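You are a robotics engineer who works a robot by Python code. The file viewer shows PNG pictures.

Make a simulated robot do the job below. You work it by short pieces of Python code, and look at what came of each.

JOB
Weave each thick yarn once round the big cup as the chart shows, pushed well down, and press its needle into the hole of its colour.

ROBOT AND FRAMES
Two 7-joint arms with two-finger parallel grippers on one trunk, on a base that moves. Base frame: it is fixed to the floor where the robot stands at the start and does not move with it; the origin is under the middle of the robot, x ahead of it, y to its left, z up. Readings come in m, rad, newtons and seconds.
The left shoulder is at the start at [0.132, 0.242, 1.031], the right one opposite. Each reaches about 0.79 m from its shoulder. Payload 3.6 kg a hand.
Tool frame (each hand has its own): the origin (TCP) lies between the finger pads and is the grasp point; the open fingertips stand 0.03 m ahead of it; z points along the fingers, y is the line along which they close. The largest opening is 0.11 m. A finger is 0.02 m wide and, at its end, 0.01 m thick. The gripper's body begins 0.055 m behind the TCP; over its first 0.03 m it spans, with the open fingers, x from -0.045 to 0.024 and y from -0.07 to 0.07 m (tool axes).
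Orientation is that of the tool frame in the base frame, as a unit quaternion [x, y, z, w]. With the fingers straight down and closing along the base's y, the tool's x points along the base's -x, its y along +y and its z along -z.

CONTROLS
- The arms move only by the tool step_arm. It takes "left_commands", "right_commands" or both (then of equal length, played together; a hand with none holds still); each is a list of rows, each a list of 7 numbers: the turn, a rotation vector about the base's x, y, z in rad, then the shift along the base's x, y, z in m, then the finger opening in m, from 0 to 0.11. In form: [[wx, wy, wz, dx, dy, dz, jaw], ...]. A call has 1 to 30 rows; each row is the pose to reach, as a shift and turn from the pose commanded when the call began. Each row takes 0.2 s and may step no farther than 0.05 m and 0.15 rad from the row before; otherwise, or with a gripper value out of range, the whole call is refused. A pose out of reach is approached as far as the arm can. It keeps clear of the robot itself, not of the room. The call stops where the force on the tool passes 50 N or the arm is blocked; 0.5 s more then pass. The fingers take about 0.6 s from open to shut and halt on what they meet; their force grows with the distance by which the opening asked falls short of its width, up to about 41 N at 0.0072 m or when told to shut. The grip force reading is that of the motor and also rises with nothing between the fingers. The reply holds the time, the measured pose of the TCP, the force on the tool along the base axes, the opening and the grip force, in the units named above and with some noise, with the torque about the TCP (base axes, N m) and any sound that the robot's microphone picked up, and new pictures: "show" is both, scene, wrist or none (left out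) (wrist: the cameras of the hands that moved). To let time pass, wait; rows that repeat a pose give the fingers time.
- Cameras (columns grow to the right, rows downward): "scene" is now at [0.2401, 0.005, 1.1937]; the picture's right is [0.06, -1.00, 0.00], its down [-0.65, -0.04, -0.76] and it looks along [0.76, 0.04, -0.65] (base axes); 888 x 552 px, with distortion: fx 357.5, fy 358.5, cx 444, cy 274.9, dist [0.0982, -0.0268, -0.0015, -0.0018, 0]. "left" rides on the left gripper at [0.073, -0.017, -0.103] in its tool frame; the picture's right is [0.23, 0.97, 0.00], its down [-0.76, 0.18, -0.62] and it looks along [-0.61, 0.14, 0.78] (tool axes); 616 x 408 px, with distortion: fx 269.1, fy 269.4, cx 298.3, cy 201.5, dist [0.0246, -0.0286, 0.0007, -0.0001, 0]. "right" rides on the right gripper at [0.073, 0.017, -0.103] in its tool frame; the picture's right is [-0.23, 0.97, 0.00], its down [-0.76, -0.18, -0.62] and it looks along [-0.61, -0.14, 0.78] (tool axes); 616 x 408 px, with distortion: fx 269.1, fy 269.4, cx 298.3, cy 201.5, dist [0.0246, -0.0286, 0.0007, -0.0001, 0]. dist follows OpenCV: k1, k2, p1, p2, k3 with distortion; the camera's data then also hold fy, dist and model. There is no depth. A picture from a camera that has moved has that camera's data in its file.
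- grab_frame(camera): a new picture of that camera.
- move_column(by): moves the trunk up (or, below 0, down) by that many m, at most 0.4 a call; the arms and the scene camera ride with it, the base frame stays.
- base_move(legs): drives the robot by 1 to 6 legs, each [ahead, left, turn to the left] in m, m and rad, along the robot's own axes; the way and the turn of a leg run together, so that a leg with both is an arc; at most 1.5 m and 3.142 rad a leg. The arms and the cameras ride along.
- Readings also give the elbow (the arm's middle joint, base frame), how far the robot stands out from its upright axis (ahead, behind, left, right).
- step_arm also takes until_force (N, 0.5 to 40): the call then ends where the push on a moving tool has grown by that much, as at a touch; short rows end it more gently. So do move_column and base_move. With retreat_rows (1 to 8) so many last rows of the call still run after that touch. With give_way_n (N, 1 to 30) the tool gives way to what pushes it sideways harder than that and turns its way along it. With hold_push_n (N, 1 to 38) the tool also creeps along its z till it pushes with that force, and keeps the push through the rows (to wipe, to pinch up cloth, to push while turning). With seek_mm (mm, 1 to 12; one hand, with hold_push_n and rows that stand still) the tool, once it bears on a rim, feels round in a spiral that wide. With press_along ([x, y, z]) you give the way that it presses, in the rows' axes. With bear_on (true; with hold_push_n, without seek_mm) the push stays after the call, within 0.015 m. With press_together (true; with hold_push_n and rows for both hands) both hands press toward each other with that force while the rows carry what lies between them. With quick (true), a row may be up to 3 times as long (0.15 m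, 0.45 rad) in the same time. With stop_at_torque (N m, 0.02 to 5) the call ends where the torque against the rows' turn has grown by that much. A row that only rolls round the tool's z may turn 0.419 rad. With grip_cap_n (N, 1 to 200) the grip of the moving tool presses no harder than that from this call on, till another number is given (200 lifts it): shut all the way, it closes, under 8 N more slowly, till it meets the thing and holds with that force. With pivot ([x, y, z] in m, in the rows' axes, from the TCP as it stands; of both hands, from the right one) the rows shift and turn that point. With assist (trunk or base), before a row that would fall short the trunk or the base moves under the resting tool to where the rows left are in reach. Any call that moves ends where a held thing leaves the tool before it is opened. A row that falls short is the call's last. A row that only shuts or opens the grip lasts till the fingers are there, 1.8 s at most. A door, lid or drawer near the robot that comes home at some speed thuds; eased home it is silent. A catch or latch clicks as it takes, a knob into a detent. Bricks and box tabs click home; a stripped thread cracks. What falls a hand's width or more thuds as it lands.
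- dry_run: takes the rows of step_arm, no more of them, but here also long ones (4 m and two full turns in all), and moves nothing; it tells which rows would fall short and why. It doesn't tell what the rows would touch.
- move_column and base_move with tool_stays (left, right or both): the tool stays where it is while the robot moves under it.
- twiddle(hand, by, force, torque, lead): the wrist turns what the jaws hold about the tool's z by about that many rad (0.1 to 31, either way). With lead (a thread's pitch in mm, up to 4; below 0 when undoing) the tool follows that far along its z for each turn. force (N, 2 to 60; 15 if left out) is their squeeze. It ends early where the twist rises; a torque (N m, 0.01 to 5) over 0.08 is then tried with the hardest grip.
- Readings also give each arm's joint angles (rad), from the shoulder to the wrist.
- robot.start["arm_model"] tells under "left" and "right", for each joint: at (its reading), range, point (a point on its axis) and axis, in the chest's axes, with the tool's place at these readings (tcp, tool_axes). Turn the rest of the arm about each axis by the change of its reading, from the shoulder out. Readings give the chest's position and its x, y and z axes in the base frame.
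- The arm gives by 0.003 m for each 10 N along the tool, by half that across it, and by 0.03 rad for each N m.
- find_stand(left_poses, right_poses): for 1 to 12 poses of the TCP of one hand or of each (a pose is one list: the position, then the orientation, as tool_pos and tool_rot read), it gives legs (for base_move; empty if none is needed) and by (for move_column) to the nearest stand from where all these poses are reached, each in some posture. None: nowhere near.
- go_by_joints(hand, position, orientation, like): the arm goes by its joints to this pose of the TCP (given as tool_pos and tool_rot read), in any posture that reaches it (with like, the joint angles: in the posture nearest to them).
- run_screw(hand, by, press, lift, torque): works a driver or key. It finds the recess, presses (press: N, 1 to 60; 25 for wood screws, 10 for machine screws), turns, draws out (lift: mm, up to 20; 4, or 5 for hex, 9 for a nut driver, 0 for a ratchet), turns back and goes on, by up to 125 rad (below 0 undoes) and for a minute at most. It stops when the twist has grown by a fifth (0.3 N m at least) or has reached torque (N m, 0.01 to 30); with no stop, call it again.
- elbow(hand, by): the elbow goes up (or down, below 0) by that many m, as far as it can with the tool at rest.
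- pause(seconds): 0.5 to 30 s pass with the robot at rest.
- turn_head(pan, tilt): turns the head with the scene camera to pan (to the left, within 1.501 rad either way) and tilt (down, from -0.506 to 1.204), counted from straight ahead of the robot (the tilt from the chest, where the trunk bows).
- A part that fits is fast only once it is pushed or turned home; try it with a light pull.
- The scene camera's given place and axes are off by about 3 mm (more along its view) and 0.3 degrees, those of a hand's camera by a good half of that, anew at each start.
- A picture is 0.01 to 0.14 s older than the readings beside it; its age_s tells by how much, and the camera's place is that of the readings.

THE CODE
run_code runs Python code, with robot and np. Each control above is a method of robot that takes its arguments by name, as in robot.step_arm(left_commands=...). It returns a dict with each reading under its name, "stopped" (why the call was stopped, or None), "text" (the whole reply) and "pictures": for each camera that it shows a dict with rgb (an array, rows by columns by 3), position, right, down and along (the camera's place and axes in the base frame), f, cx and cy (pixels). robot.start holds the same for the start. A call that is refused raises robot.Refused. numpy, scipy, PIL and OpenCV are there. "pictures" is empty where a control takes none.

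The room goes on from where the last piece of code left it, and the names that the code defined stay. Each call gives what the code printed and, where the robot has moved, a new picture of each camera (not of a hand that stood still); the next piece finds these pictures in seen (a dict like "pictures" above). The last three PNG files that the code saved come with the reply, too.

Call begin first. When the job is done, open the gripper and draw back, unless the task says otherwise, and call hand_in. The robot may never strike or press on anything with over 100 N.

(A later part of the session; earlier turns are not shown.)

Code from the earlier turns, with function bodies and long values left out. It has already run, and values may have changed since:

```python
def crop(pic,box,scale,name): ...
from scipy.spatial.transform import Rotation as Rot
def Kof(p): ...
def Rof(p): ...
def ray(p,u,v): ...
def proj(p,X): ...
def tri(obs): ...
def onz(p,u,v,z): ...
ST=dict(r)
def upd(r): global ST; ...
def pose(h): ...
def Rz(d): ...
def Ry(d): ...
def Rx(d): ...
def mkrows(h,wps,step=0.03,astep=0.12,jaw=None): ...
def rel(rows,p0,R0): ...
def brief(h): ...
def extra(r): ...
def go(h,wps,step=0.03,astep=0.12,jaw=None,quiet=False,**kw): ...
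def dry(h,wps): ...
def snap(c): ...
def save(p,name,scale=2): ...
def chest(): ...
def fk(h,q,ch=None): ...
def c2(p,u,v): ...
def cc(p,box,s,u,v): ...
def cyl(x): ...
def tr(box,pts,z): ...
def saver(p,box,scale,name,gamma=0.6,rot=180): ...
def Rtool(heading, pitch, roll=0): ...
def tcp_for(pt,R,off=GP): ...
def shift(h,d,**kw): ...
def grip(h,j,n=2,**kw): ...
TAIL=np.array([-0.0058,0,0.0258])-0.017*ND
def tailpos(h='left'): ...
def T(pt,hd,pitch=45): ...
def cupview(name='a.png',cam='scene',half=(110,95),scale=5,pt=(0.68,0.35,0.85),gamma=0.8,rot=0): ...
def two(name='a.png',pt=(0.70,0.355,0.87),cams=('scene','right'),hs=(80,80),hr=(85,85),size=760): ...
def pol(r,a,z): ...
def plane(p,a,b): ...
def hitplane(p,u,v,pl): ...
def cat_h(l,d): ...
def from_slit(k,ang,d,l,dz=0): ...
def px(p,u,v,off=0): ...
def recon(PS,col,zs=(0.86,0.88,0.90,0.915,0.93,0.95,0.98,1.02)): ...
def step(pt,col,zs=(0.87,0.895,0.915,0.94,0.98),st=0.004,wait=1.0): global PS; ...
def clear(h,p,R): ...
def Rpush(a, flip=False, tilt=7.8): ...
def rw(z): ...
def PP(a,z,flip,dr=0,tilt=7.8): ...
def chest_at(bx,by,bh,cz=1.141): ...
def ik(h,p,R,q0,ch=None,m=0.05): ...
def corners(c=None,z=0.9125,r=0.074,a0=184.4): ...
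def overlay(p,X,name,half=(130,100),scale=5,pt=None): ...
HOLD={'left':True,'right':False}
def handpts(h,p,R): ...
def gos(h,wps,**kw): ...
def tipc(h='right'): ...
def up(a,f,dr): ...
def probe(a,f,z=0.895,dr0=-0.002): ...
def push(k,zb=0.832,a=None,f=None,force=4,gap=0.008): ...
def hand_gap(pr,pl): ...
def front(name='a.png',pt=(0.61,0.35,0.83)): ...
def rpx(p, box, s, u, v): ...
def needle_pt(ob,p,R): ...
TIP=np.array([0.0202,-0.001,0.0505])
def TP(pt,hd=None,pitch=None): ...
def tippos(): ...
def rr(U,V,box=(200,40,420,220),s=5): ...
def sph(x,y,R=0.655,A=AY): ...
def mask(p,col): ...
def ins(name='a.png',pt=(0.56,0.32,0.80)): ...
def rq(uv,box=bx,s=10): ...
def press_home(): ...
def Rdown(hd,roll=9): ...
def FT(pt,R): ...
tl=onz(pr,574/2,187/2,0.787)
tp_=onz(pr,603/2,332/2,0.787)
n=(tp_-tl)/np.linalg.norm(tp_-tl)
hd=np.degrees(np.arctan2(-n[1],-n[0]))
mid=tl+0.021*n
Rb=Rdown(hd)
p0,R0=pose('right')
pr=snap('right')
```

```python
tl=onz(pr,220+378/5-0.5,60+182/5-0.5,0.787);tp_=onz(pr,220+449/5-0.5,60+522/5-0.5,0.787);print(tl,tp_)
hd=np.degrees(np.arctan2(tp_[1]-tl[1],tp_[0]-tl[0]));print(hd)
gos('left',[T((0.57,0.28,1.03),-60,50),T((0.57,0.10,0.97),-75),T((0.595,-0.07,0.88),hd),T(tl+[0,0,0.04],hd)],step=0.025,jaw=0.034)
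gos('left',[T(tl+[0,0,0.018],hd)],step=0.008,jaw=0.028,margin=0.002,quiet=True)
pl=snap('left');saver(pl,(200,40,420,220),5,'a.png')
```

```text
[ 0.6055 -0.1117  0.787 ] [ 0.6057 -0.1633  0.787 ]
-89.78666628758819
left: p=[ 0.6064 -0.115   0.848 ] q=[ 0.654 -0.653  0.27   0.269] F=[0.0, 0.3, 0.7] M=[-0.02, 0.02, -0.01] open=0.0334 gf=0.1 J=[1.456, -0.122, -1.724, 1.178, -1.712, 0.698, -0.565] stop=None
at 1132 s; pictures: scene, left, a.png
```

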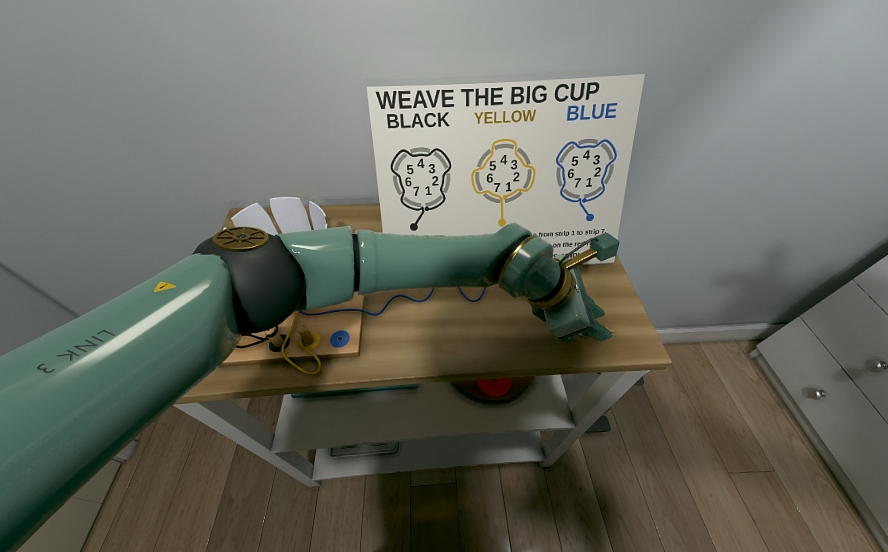

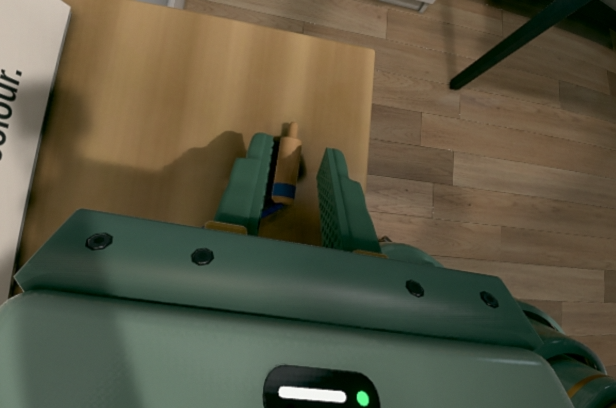

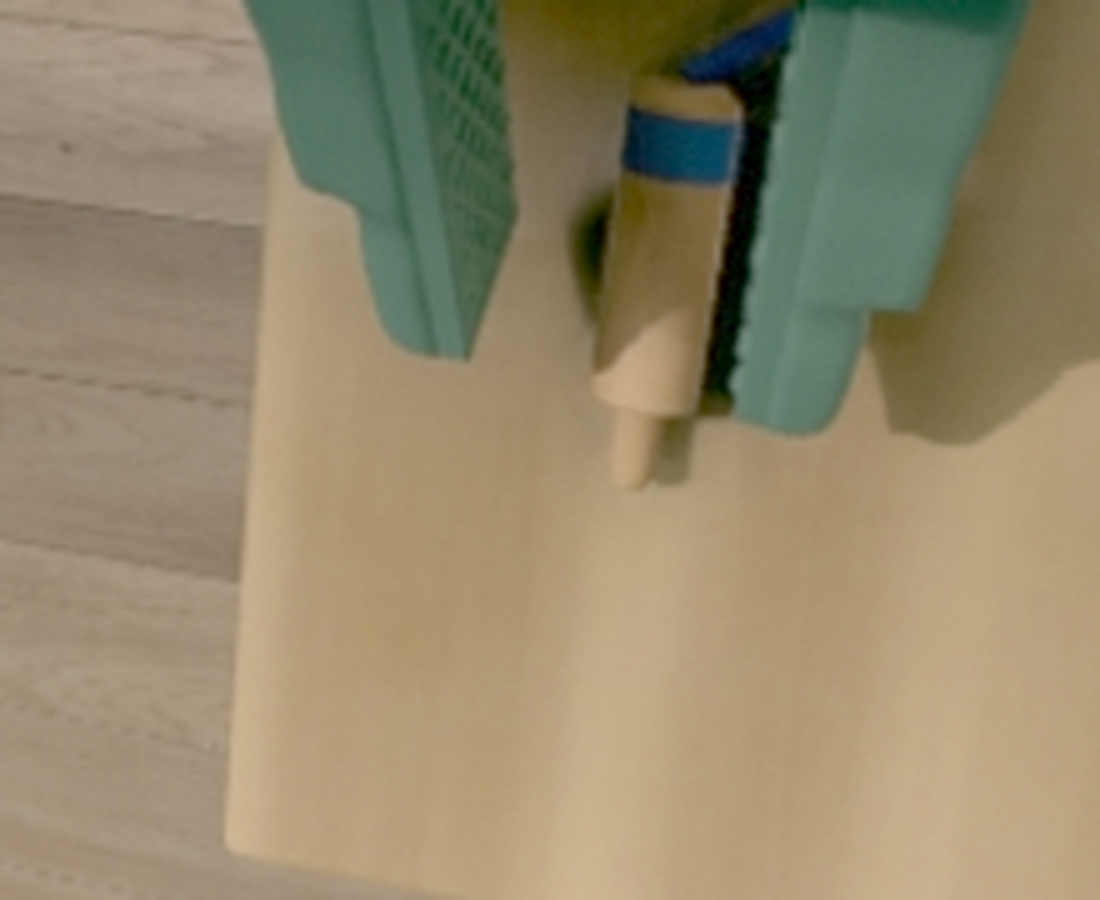

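```python
tl=onz(pl,*rr(689,82),0.787);tp_=onz(pl,*rr(630,490),0.787);print(tl,tp_,np.linalg.norm(tp_-tl))
hd=np.degrees(np.arctan2(tp_[1]-tl[1],tp_[0]-tl[0]));print(hd)
n=(tp_-tl)/np.linalg.norm(tp_-tl)
go('left',[T(tl+[0,0,0.016],hd)],step=0.003,quiet=True,jaw=0.026)
t=tl-0.001*n;t[2]=0.782
go('left',[T(t,hd)],step=0.003,until_force=2.5);print(tailpos())
shift('left',(0,0,0.0008),step=0.001,quiet=True)
grip('left',0,4,grip_cap_n=200)
p0,R0=pose('left')
print(R0.inv().apply(tl-p0),R0.inv().apply(tp_-p0))
HOLD['left']=True
shift('left',(0,0.01,0.04),step=0.008)
pl=snap('left');saver(pl,(200,40,420,220),5,'a.png')
```

```text
[ 0.6072 -0.1128  0.787 ] [ 0.6085 -0.1664  0.787 ] 0.05356538713514251
-88.5313269629828
["stopped in row 8 (left hand): the force on the tool changed by as much as was asked; the commanded pose now lies on the row's line, as far along as the tool got"]
left: p=[ 0.6068 -0.1153  0.8083] q=[ 0.661 -0.644  0.275  0.27 ] F=[-0.1, 0.2, 0.5] M=[0.02, -0.06, 0.01] open=0.0258 gf=0.0 J=[1.365, -0.145, -1.738, 1.091, -1.71, 0.641, -0.613] stop=stopped in row 8 (left hand): the force on the tool changed by as much as was asked; the commanded pose now lies on the row's line, as far along as the tool got
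[ 0.6067 -0.1126  0.7859]
[] left: p=[ 0.6062 -0.1152  0.81  ] q=[ 0.661 -0.644  0.275  0.27 ] F=[0.6, -0.3, 1.9] M=[0.02, 0.01, 0.0] open=0.0127 gf=41.0 J=[1.367, -0.145, -1.74, 1.094, -1.712, 0.641, -0.606] stop=None
[-0.018  -0.0011  0.0145] [ 0.0197 -0.0011  0.0526]
left: p=[ 0.6076 -0.1052  0.8484] q=[ 0.661 -0.644  0.275  0.27 ] F=[0.4, 0.0, -0.5] M=[0.03, 0.0, 0.02] open=0.0127 gf=40.6 J=[1.459, -0.082, -1.733, 1.236, -1.747, 0.674, -0.497] stop=None
at 1138 s; pictures: scene, left, a.png
```

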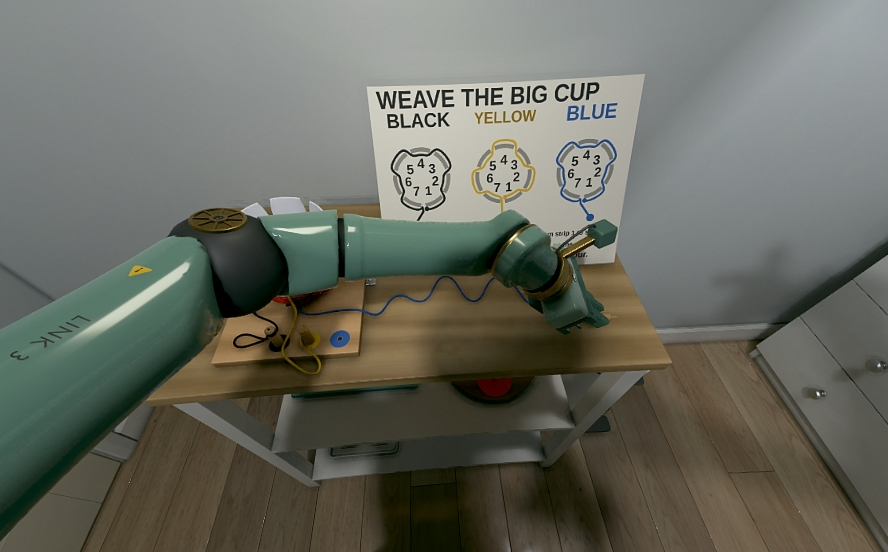

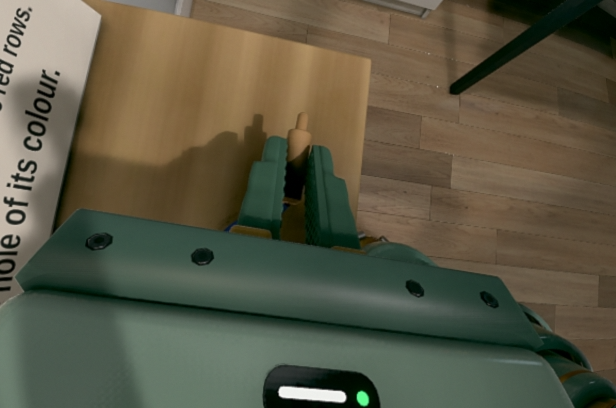

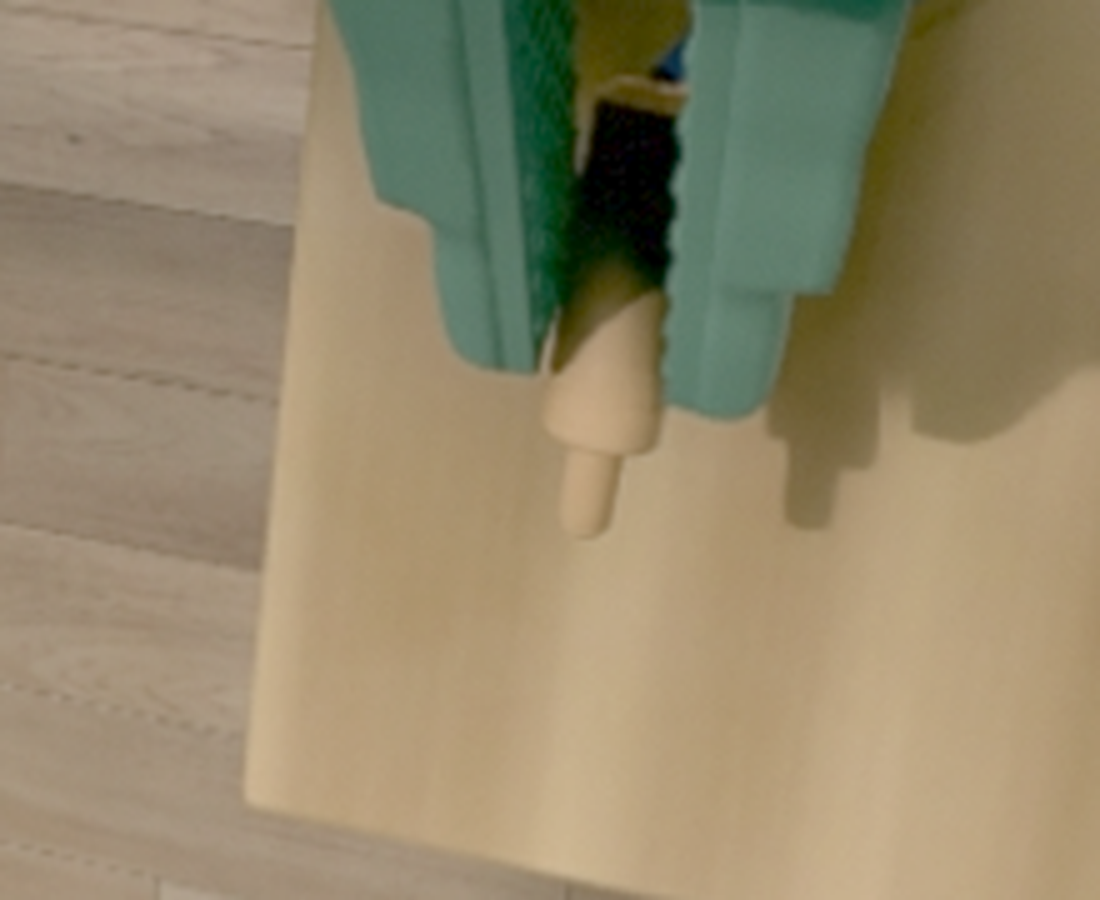

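```python
ax=(TIP-TAIL)/np.linalg.norm(TIP-TAIL);p0,R0=pose('left')
for s in (0,-0.002,-0.003): print(s,rq(proj(pl,p0+R0.apply(TIP+s*ax))[0],(200,40,420,220),5))
TIP0,TAIL0=TIP.copy(),TAIL.copy()
TIP=TIP0-0.0022*ax;TAIL=TAIL0-0.0022*ax
w=[T((0.63,-0.09,1.0),-80,35),T((0.65,-0.03,1.17),-70,15),T((0.66,0.08,1.30),-58,-5),T((0.668,0.19,1.36),-48,-18)]
print(dry('left',w))
gos('left',w,step=0.012)
HD,PT=-48,-18
r=robot.turn_head(pan=0.35,tilt=0.85);upd(r)
gos('right',[((0.56,-0.18,1.05),Rtool(60,35)),((0.62,0.08,1.0),Rtool(80,15)),((0.62,0.12,1.02),Rtool(80,15))],step=0.03,quiet=True)
PS=two();recon(PS,'B')
```

```text
0 (np.float64(584.5494559786769), np.float64(547.6634798544299))
-0.002 (np.float64(587.1053696036288), np.float64(530.9211065236645))
-0.003 (np.float64(588.3856721952503), np.float64(522.5347716744687))
every row is in reach
left: p=[0.6558 0.2055 1.3737] q=[ 0.538 -0.237  0.739  0.329] F=[0.7, 0.2, -0.9] M=[-0.03, 0.01, 0.03] open=0.0127 gf=41.1 J=[1.674, 0.794, -0.841, 2.089, -2.585, 0.651, 0.756] stop=None
0.86 [0.6512 0.2347] [  0.137 247.268] 1.0
0.88 [0.6407 0.2302] [  0.146 244.139] 1.0
0.9 [0.6347 0.2287] [  0.15  242.322] 1.0
0.915 [0.6332 0.2272] [  0.152 242.083] 1.0
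0.93 [0.6602 0.2227] [  0.145 252.375] 1.0
0.95 [0.6587 0.2212] [  0.147 251.996] 0.98
0.98 [0.6647 0.2212] [  0.145 254.244] 0.53
1.02 [0.7862 0.2272] [  0.157 301.464] 0.04
at 1157 s; pictures: scene, right, left, a.png
```

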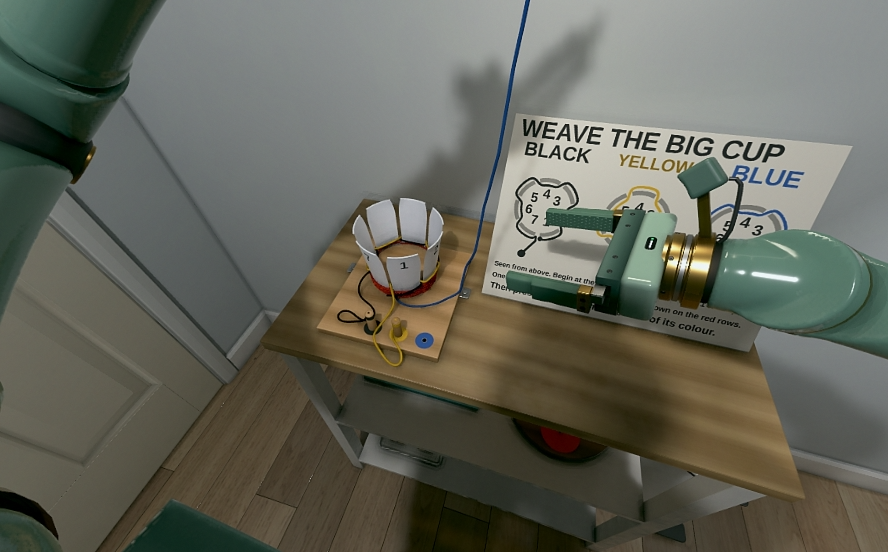

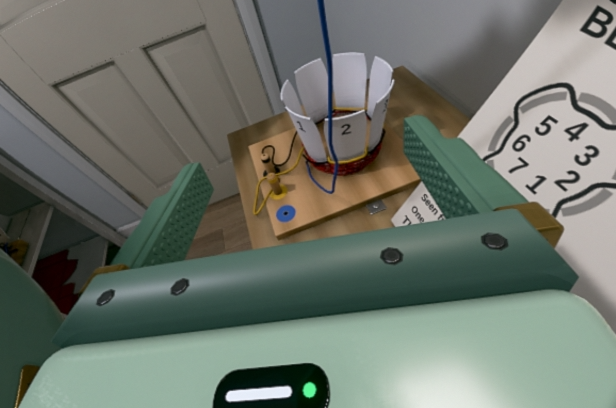

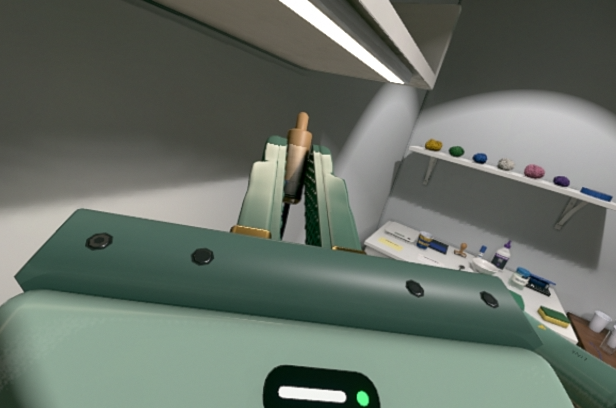

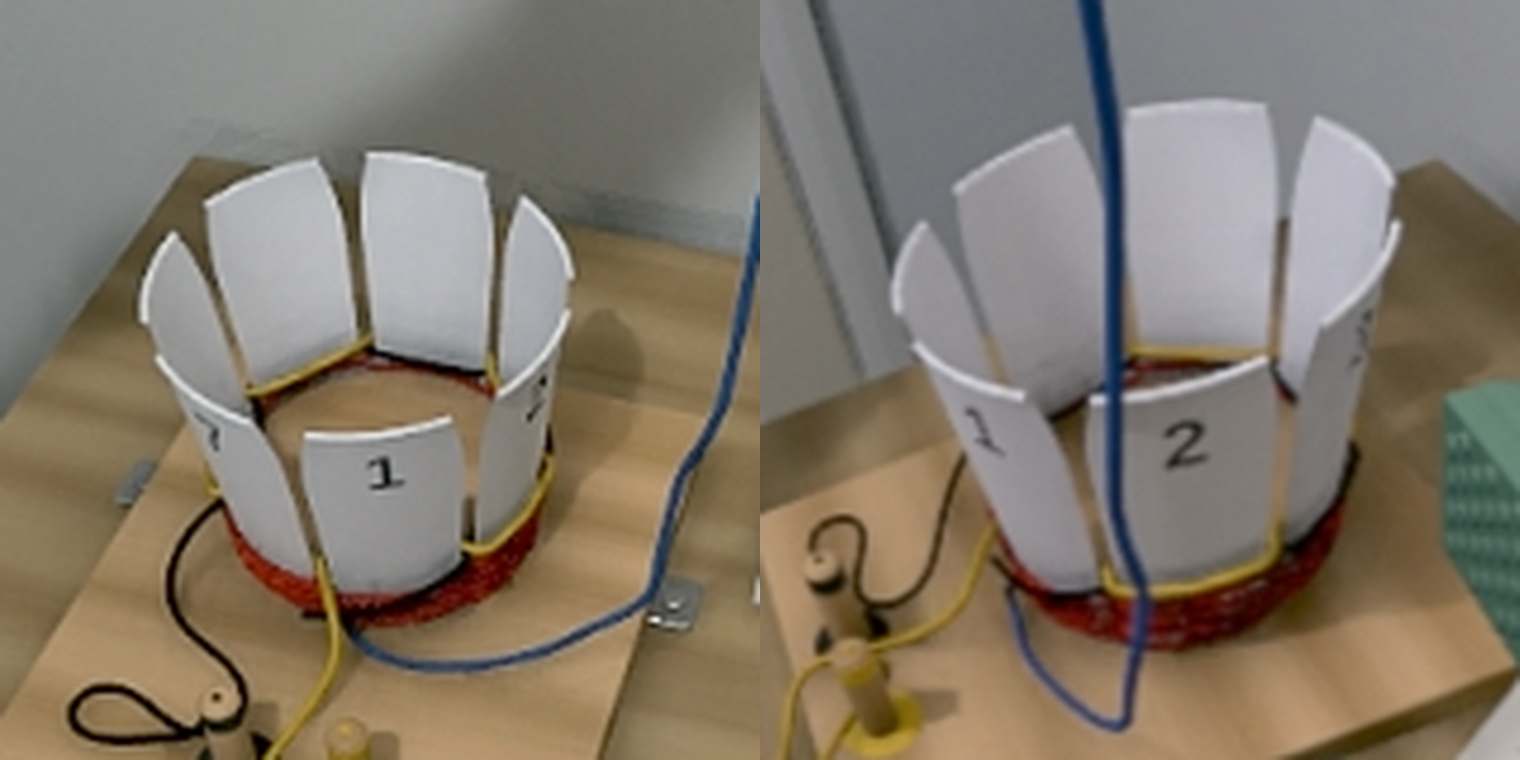

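```python
HD,PT=-32,-22
gos('left',[T((0.665,0.23,1.375),-42,-21)],step=0.005,quiet=True)
step((0.665,0.275,1.385),'B');print(clear('left',*pose('left'))['shelf'])
```

```text
tail [0.6641 0.2757 1.3861] F [0.0, -0.4, -0.1] J [1.658, 0.942, -0.738, 2.183, -2.803, 0.86, 0.812]
0.87 [0.6347 0.2737] [  0.112 231.54 ] 1.0
0.895 [0.6002 0.2647] [  0.142 222.858] 1.0
0.915 [0.6662 0.2782] [  0.091 245.4  ] 1.0
0.94 [0.6677 0.2782] [  0.091 246.262] 0.96
0.98 [0.6602 0.2752] [  0.097 242.904] 1.0
0.01826983771891622
at 1163 s; pictures: scene, left, a.png
```

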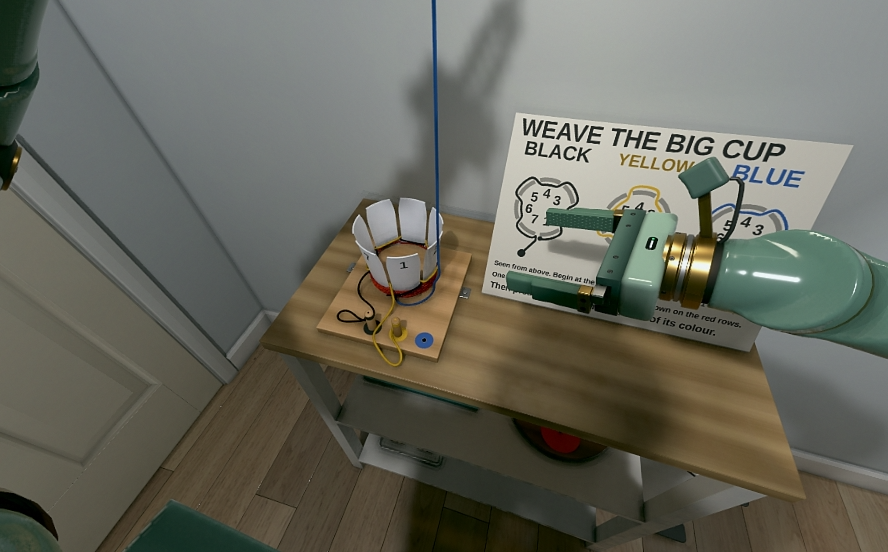

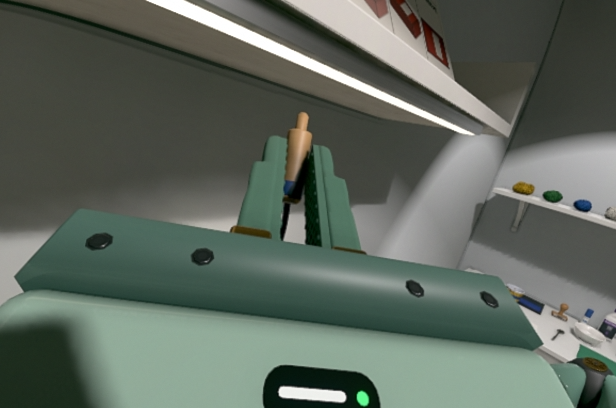

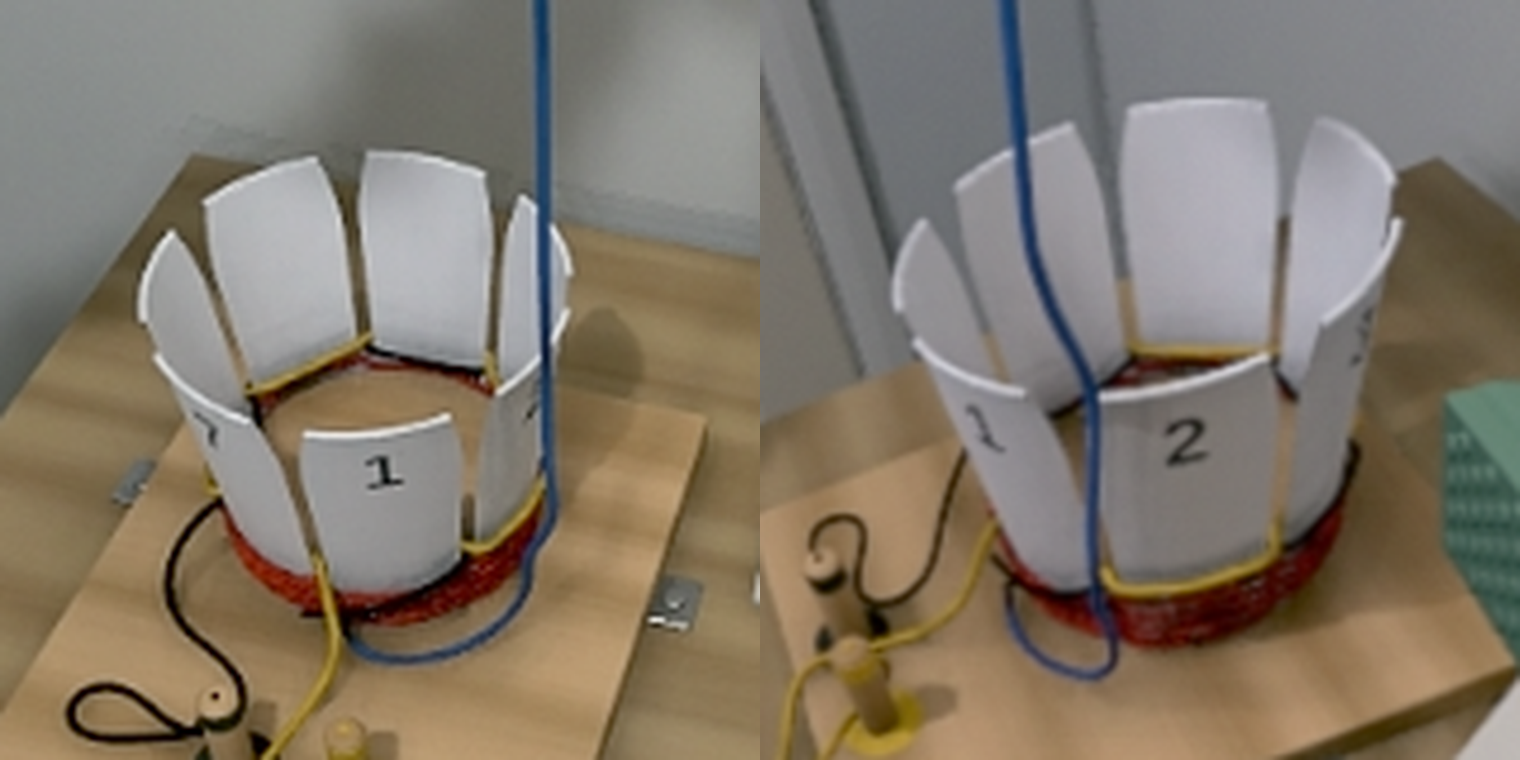

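```python
step((0.66,0.305,1.385),'B')
```

```text
tail [0.6603 0.3044 1.385 ] F [0.6, -0.8, -0.6] J [1.62, 1.037, -0.693, 2.182, -2.691, 0.766, 0.798]
0.87 [0.6332 0.2767] [  0.11  229.962] 1.0
0.895 [0.6647 0.2917] [  0.08  240.388] 1.0
0.915 [0.6692 0.2947] [  0.075 242.241] 1.0
0.94 [0.6692 0.2977] [  0.073 241.137] 0.99
0.98 [0.6617 0.2962] [  0.078 236.821] 1.0
at 1166 s; pictures: scene, left, a.png
```

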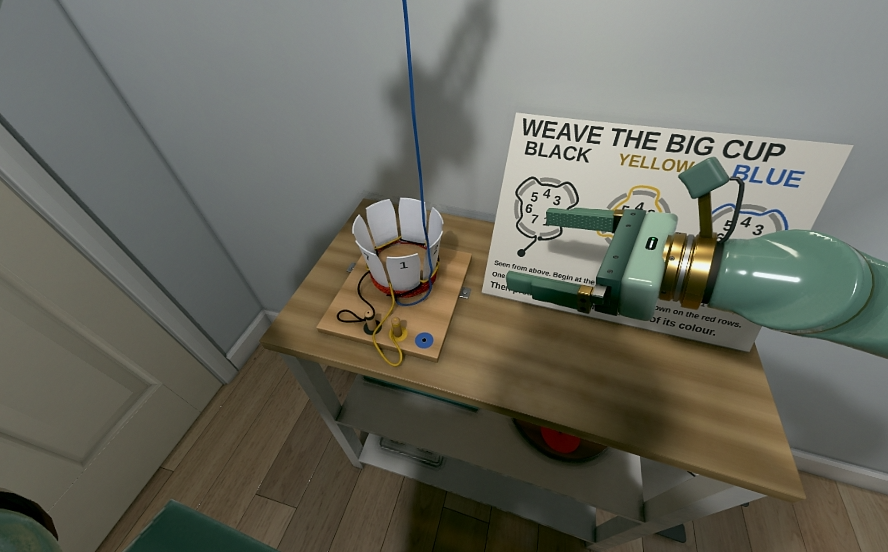

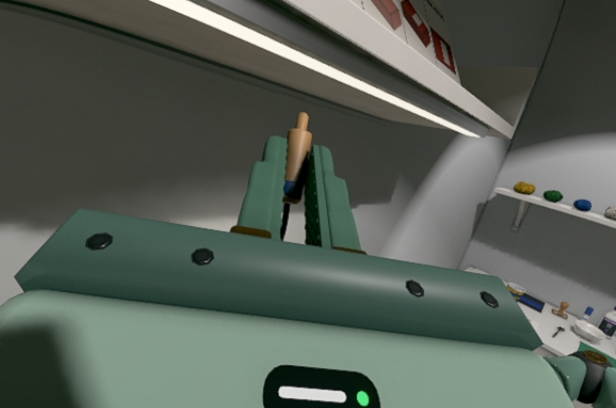

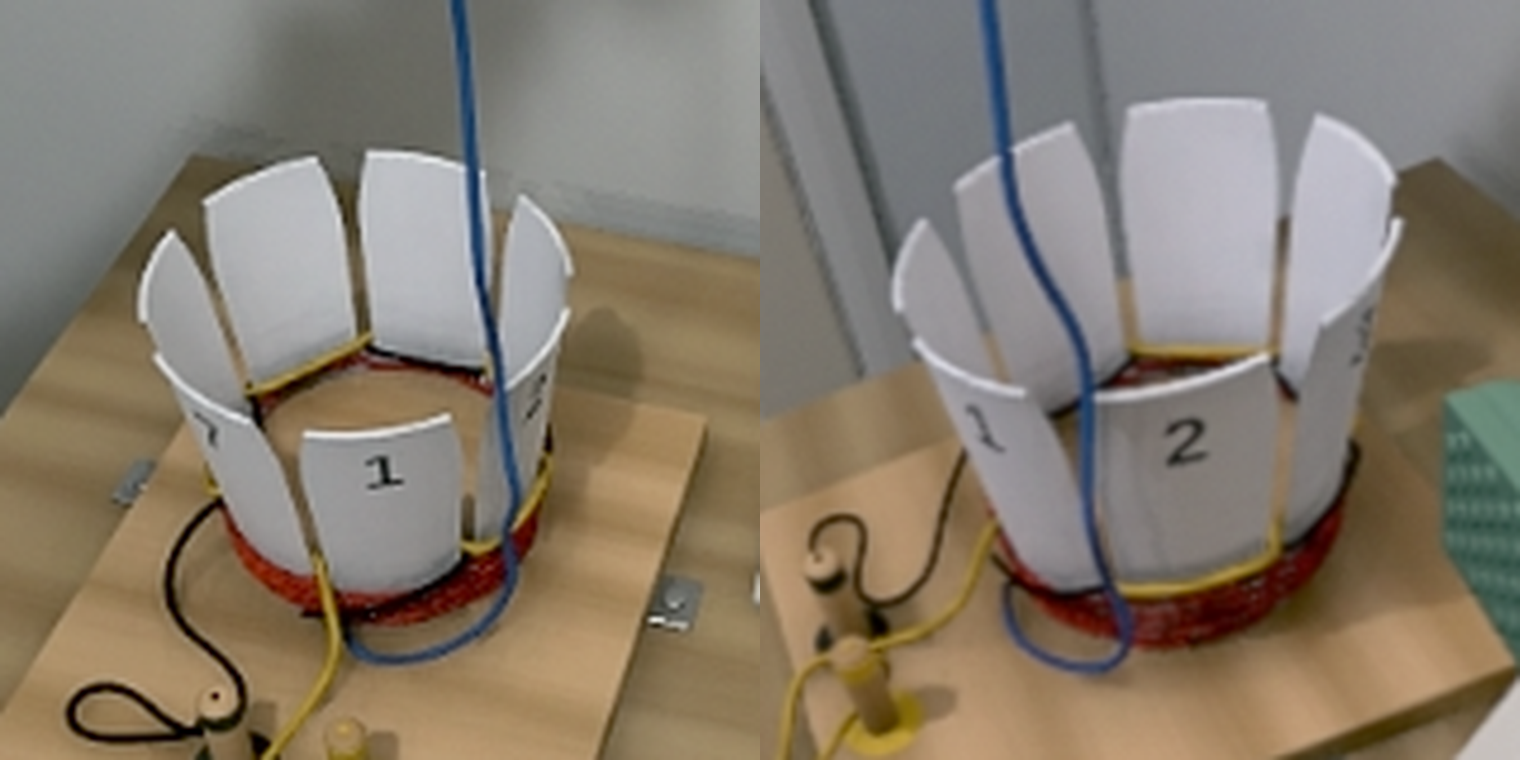

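```python
step((0.653,0.33,1.385),'B')
```

```text
tail [0.6534 0.3292 1.3856] F [1.0, 0.5, 0.4] J [1.581, 1.124, -0.649, 2.185, -2.597, 0.688, 0.796]
0.87 [0.5972 0.2917] [  0.128 213.005] 0.98
0.895 [0.6647 0.3082] [  0.066 233.303] 0.88
0.915 [0.6677 0.3097] [  0.063 234.673] 1.0
0.94 [0.6707 0.4102] [  0.059 124.359] 0.99
0.98 [0.6572 0.3157] [  0.065 224.071] 1.0
at 1169 s; pictures: scene, left, a.png
```

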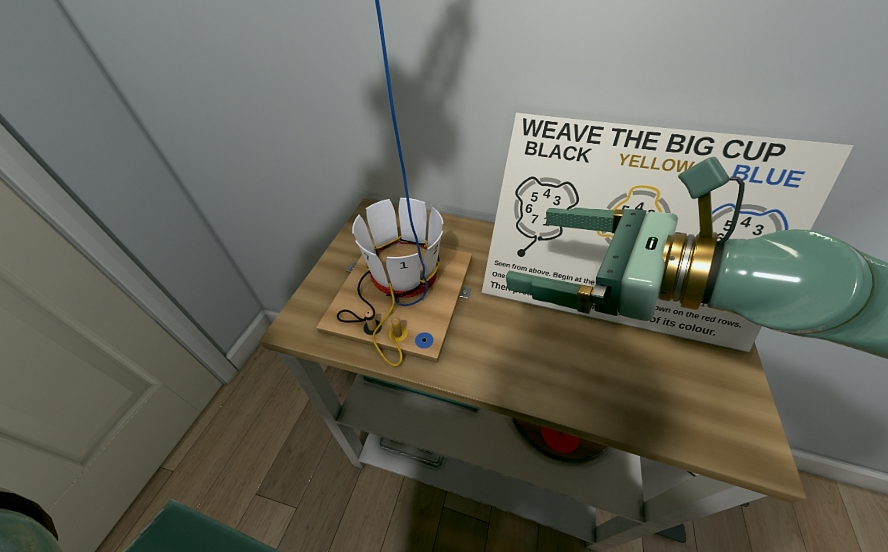

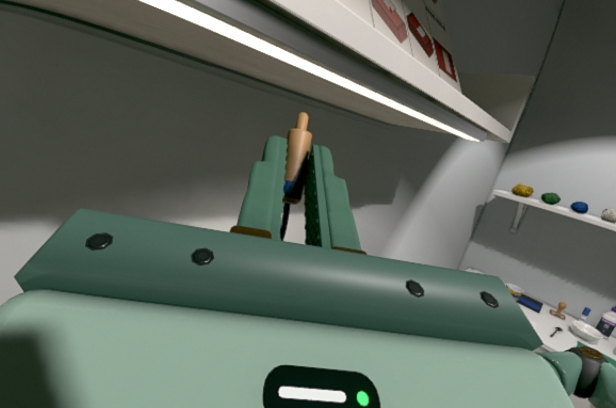

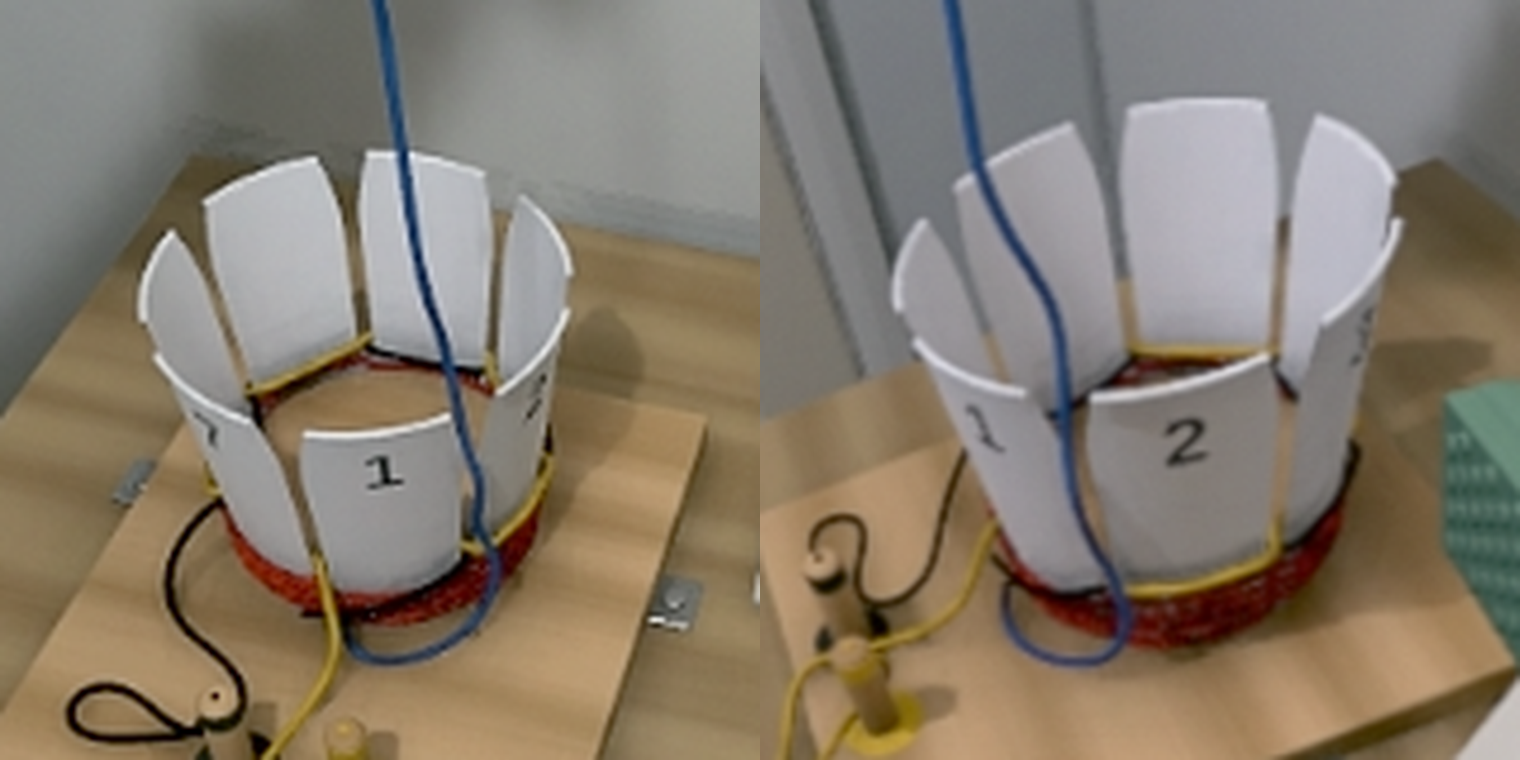

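```python
gos('left',[T((0.70,0.38,1.38),HD,PT)],step=0.004,quiet=True)
step((0.78,0.41,1.375),'B')
```

```text
tail [0.7799 0.4112 1.3742] F [-0.4, -0.3, -0.3] J [1.765, 1.087, -1.018, 1.628, -1.552, 0.208, -0.082]
0.87 [0.5972 0.2917] [  0.128 213.005] 0.99
0.895 [0.6962 0.3322] [  0.03  254.578] 1.0
0.915 [0.7082 0.3442] [  0.017 283.241] 1.0
0.94 [0.7157 0.3502] [  0.016 316.273] 0.88
0.98 [0.7247 0.3577] [  0.021 350.311] 1.0
at 1179 s; pictures: scene, left, a.png
```

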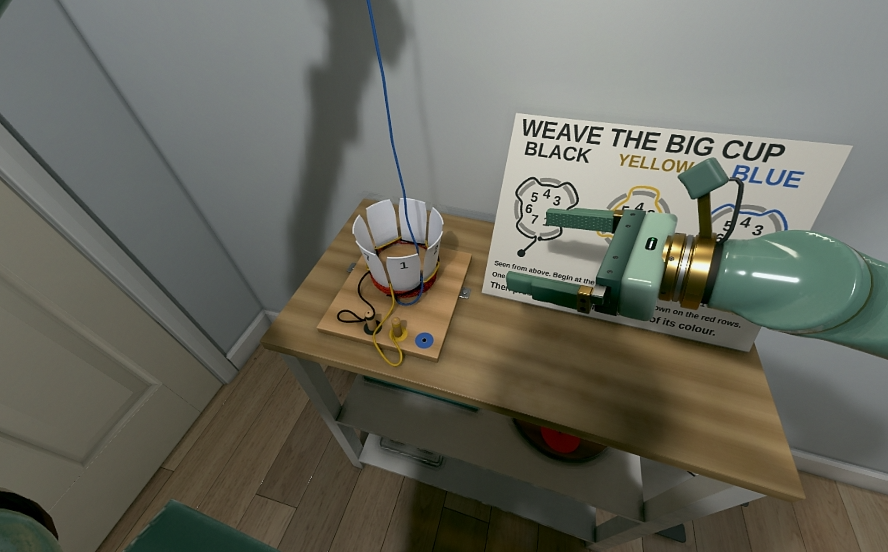

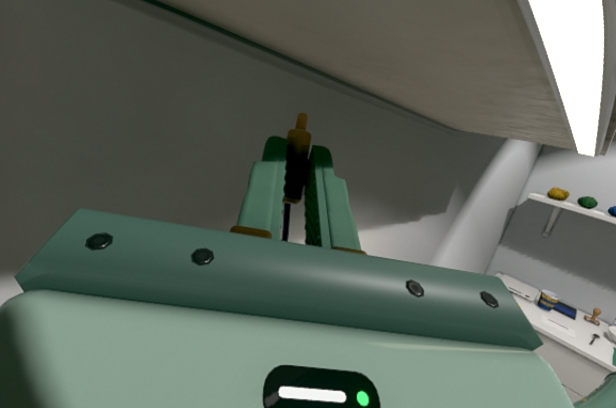

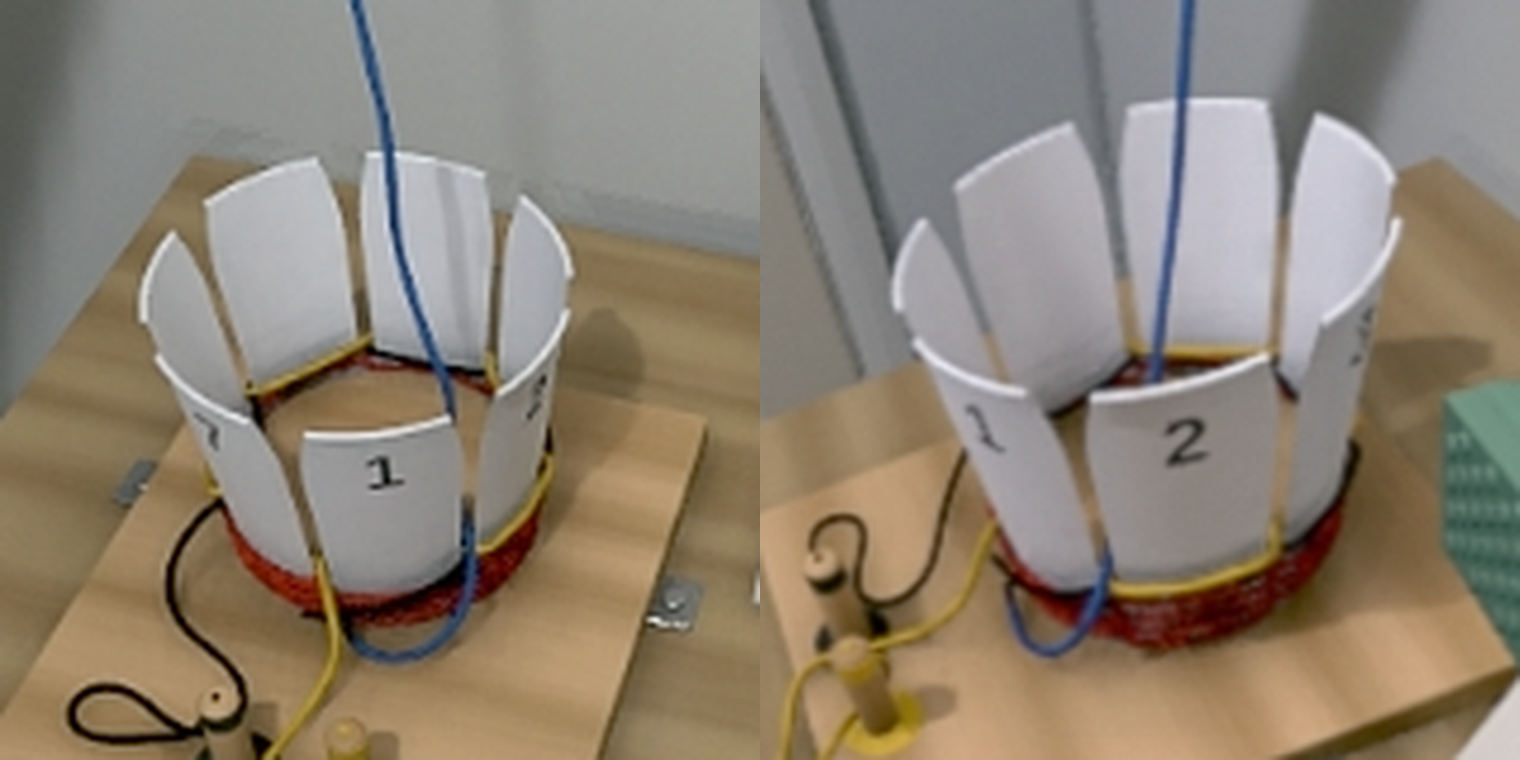

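```python
step((0.775,0.315,1.37),'B')
```

```text
tail [0.7757 0.3132 1.3685] F [0.3, 1.0, 0.2] J [1.59, 0.852, -0.777, 1.782, -2.546, 0.473, 0.593]
0.87 [0.5972 0.2887] [  0.129 214.12 ] 1.0
0.895 [0.7217 0.3187] [  0.046 292.38 ] 0.65
0.915 [0.7262 0.3202] [  0.047 298.217] 0.98
0.94 [0.7307 0.3127] [  0.055 298.652] 0.9
0.98 [0.7397 0.3112] [  0.061 305.375] 1.0
at 1186 s; pictures: scene, left, a.png
```

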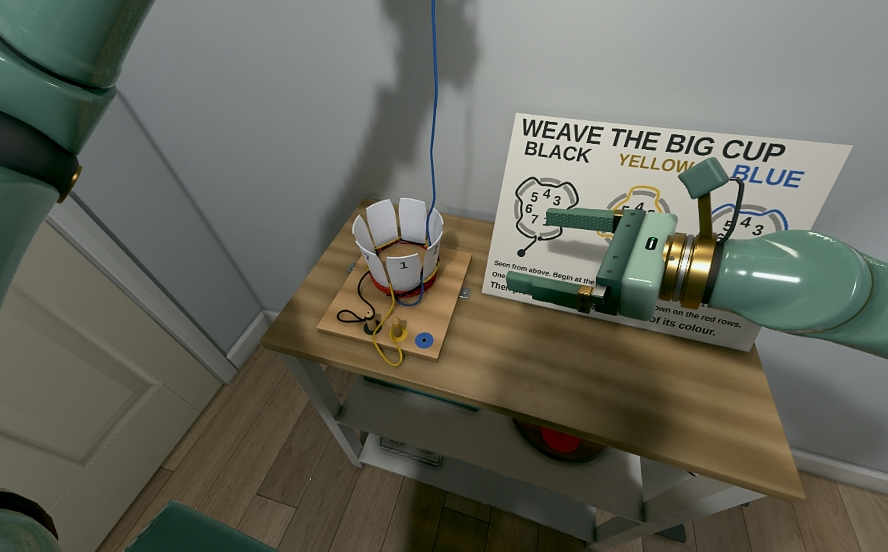

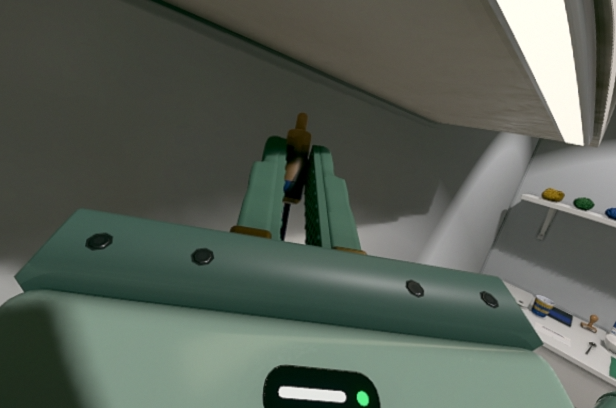

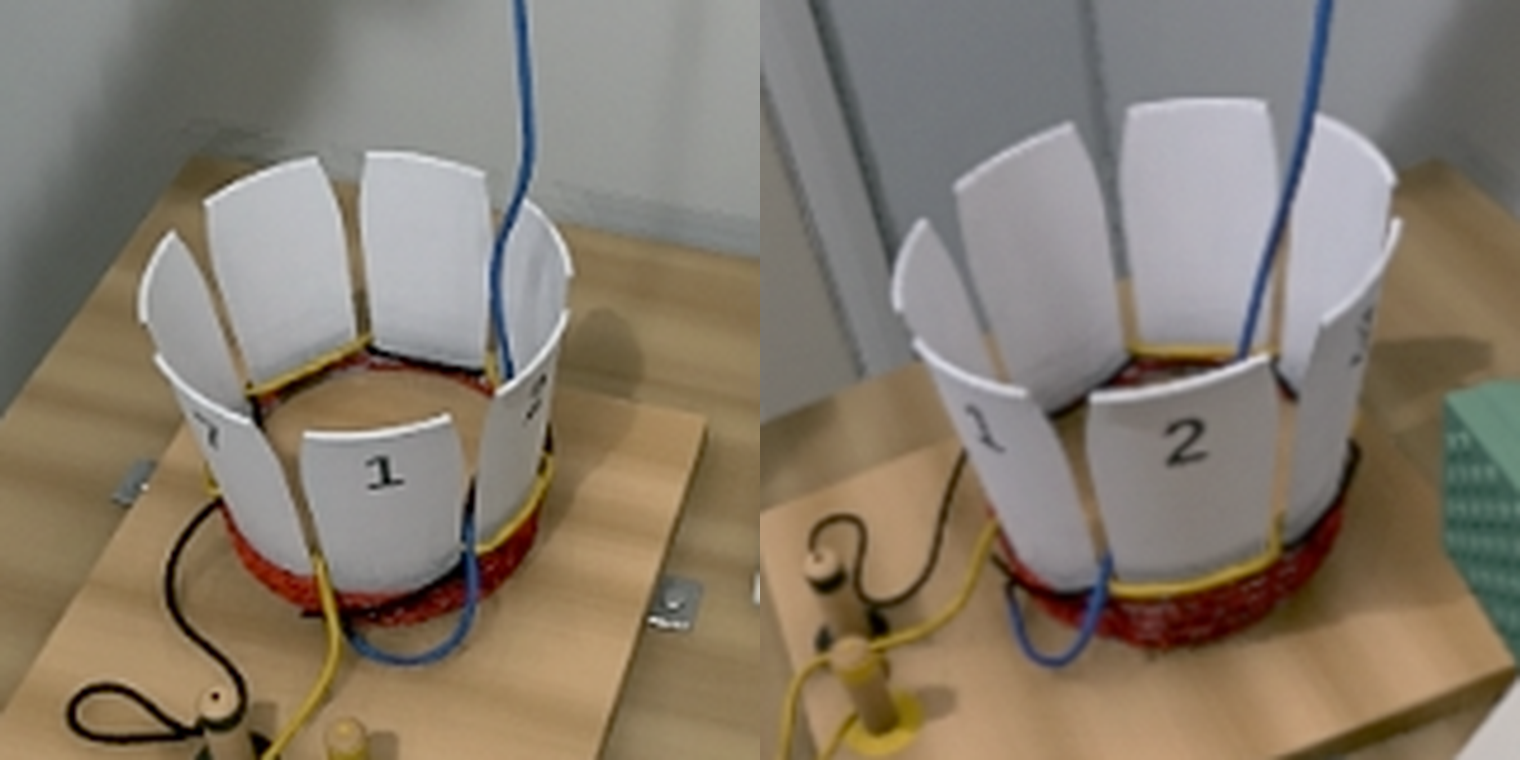

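```python
step((0.78,0.255,1.365),'B')
```

```text
tail [0.7791 0.257  1.3659] F [0.0, 0.7, -0.3] J [1.569, 0.681, -0.747, 1.791, -2.761, 0.616, 0.611]
0.87 [0.5972 0.2887] [  0.129 214.12 ] 0.99
0.895 [0.6242 0.2887] [  0.108 222.184] 0.62
0.915 [0.7292 0.2977] [  0.068 291.49 ] 0.97
0.94 [0.7322 0.2887] [  0.078 291.117] 0.88
0.98 [0.7397 0.2812] [  0.088 293.929] 1.0
at 1191 s; pictures: scene, left, a.png
```

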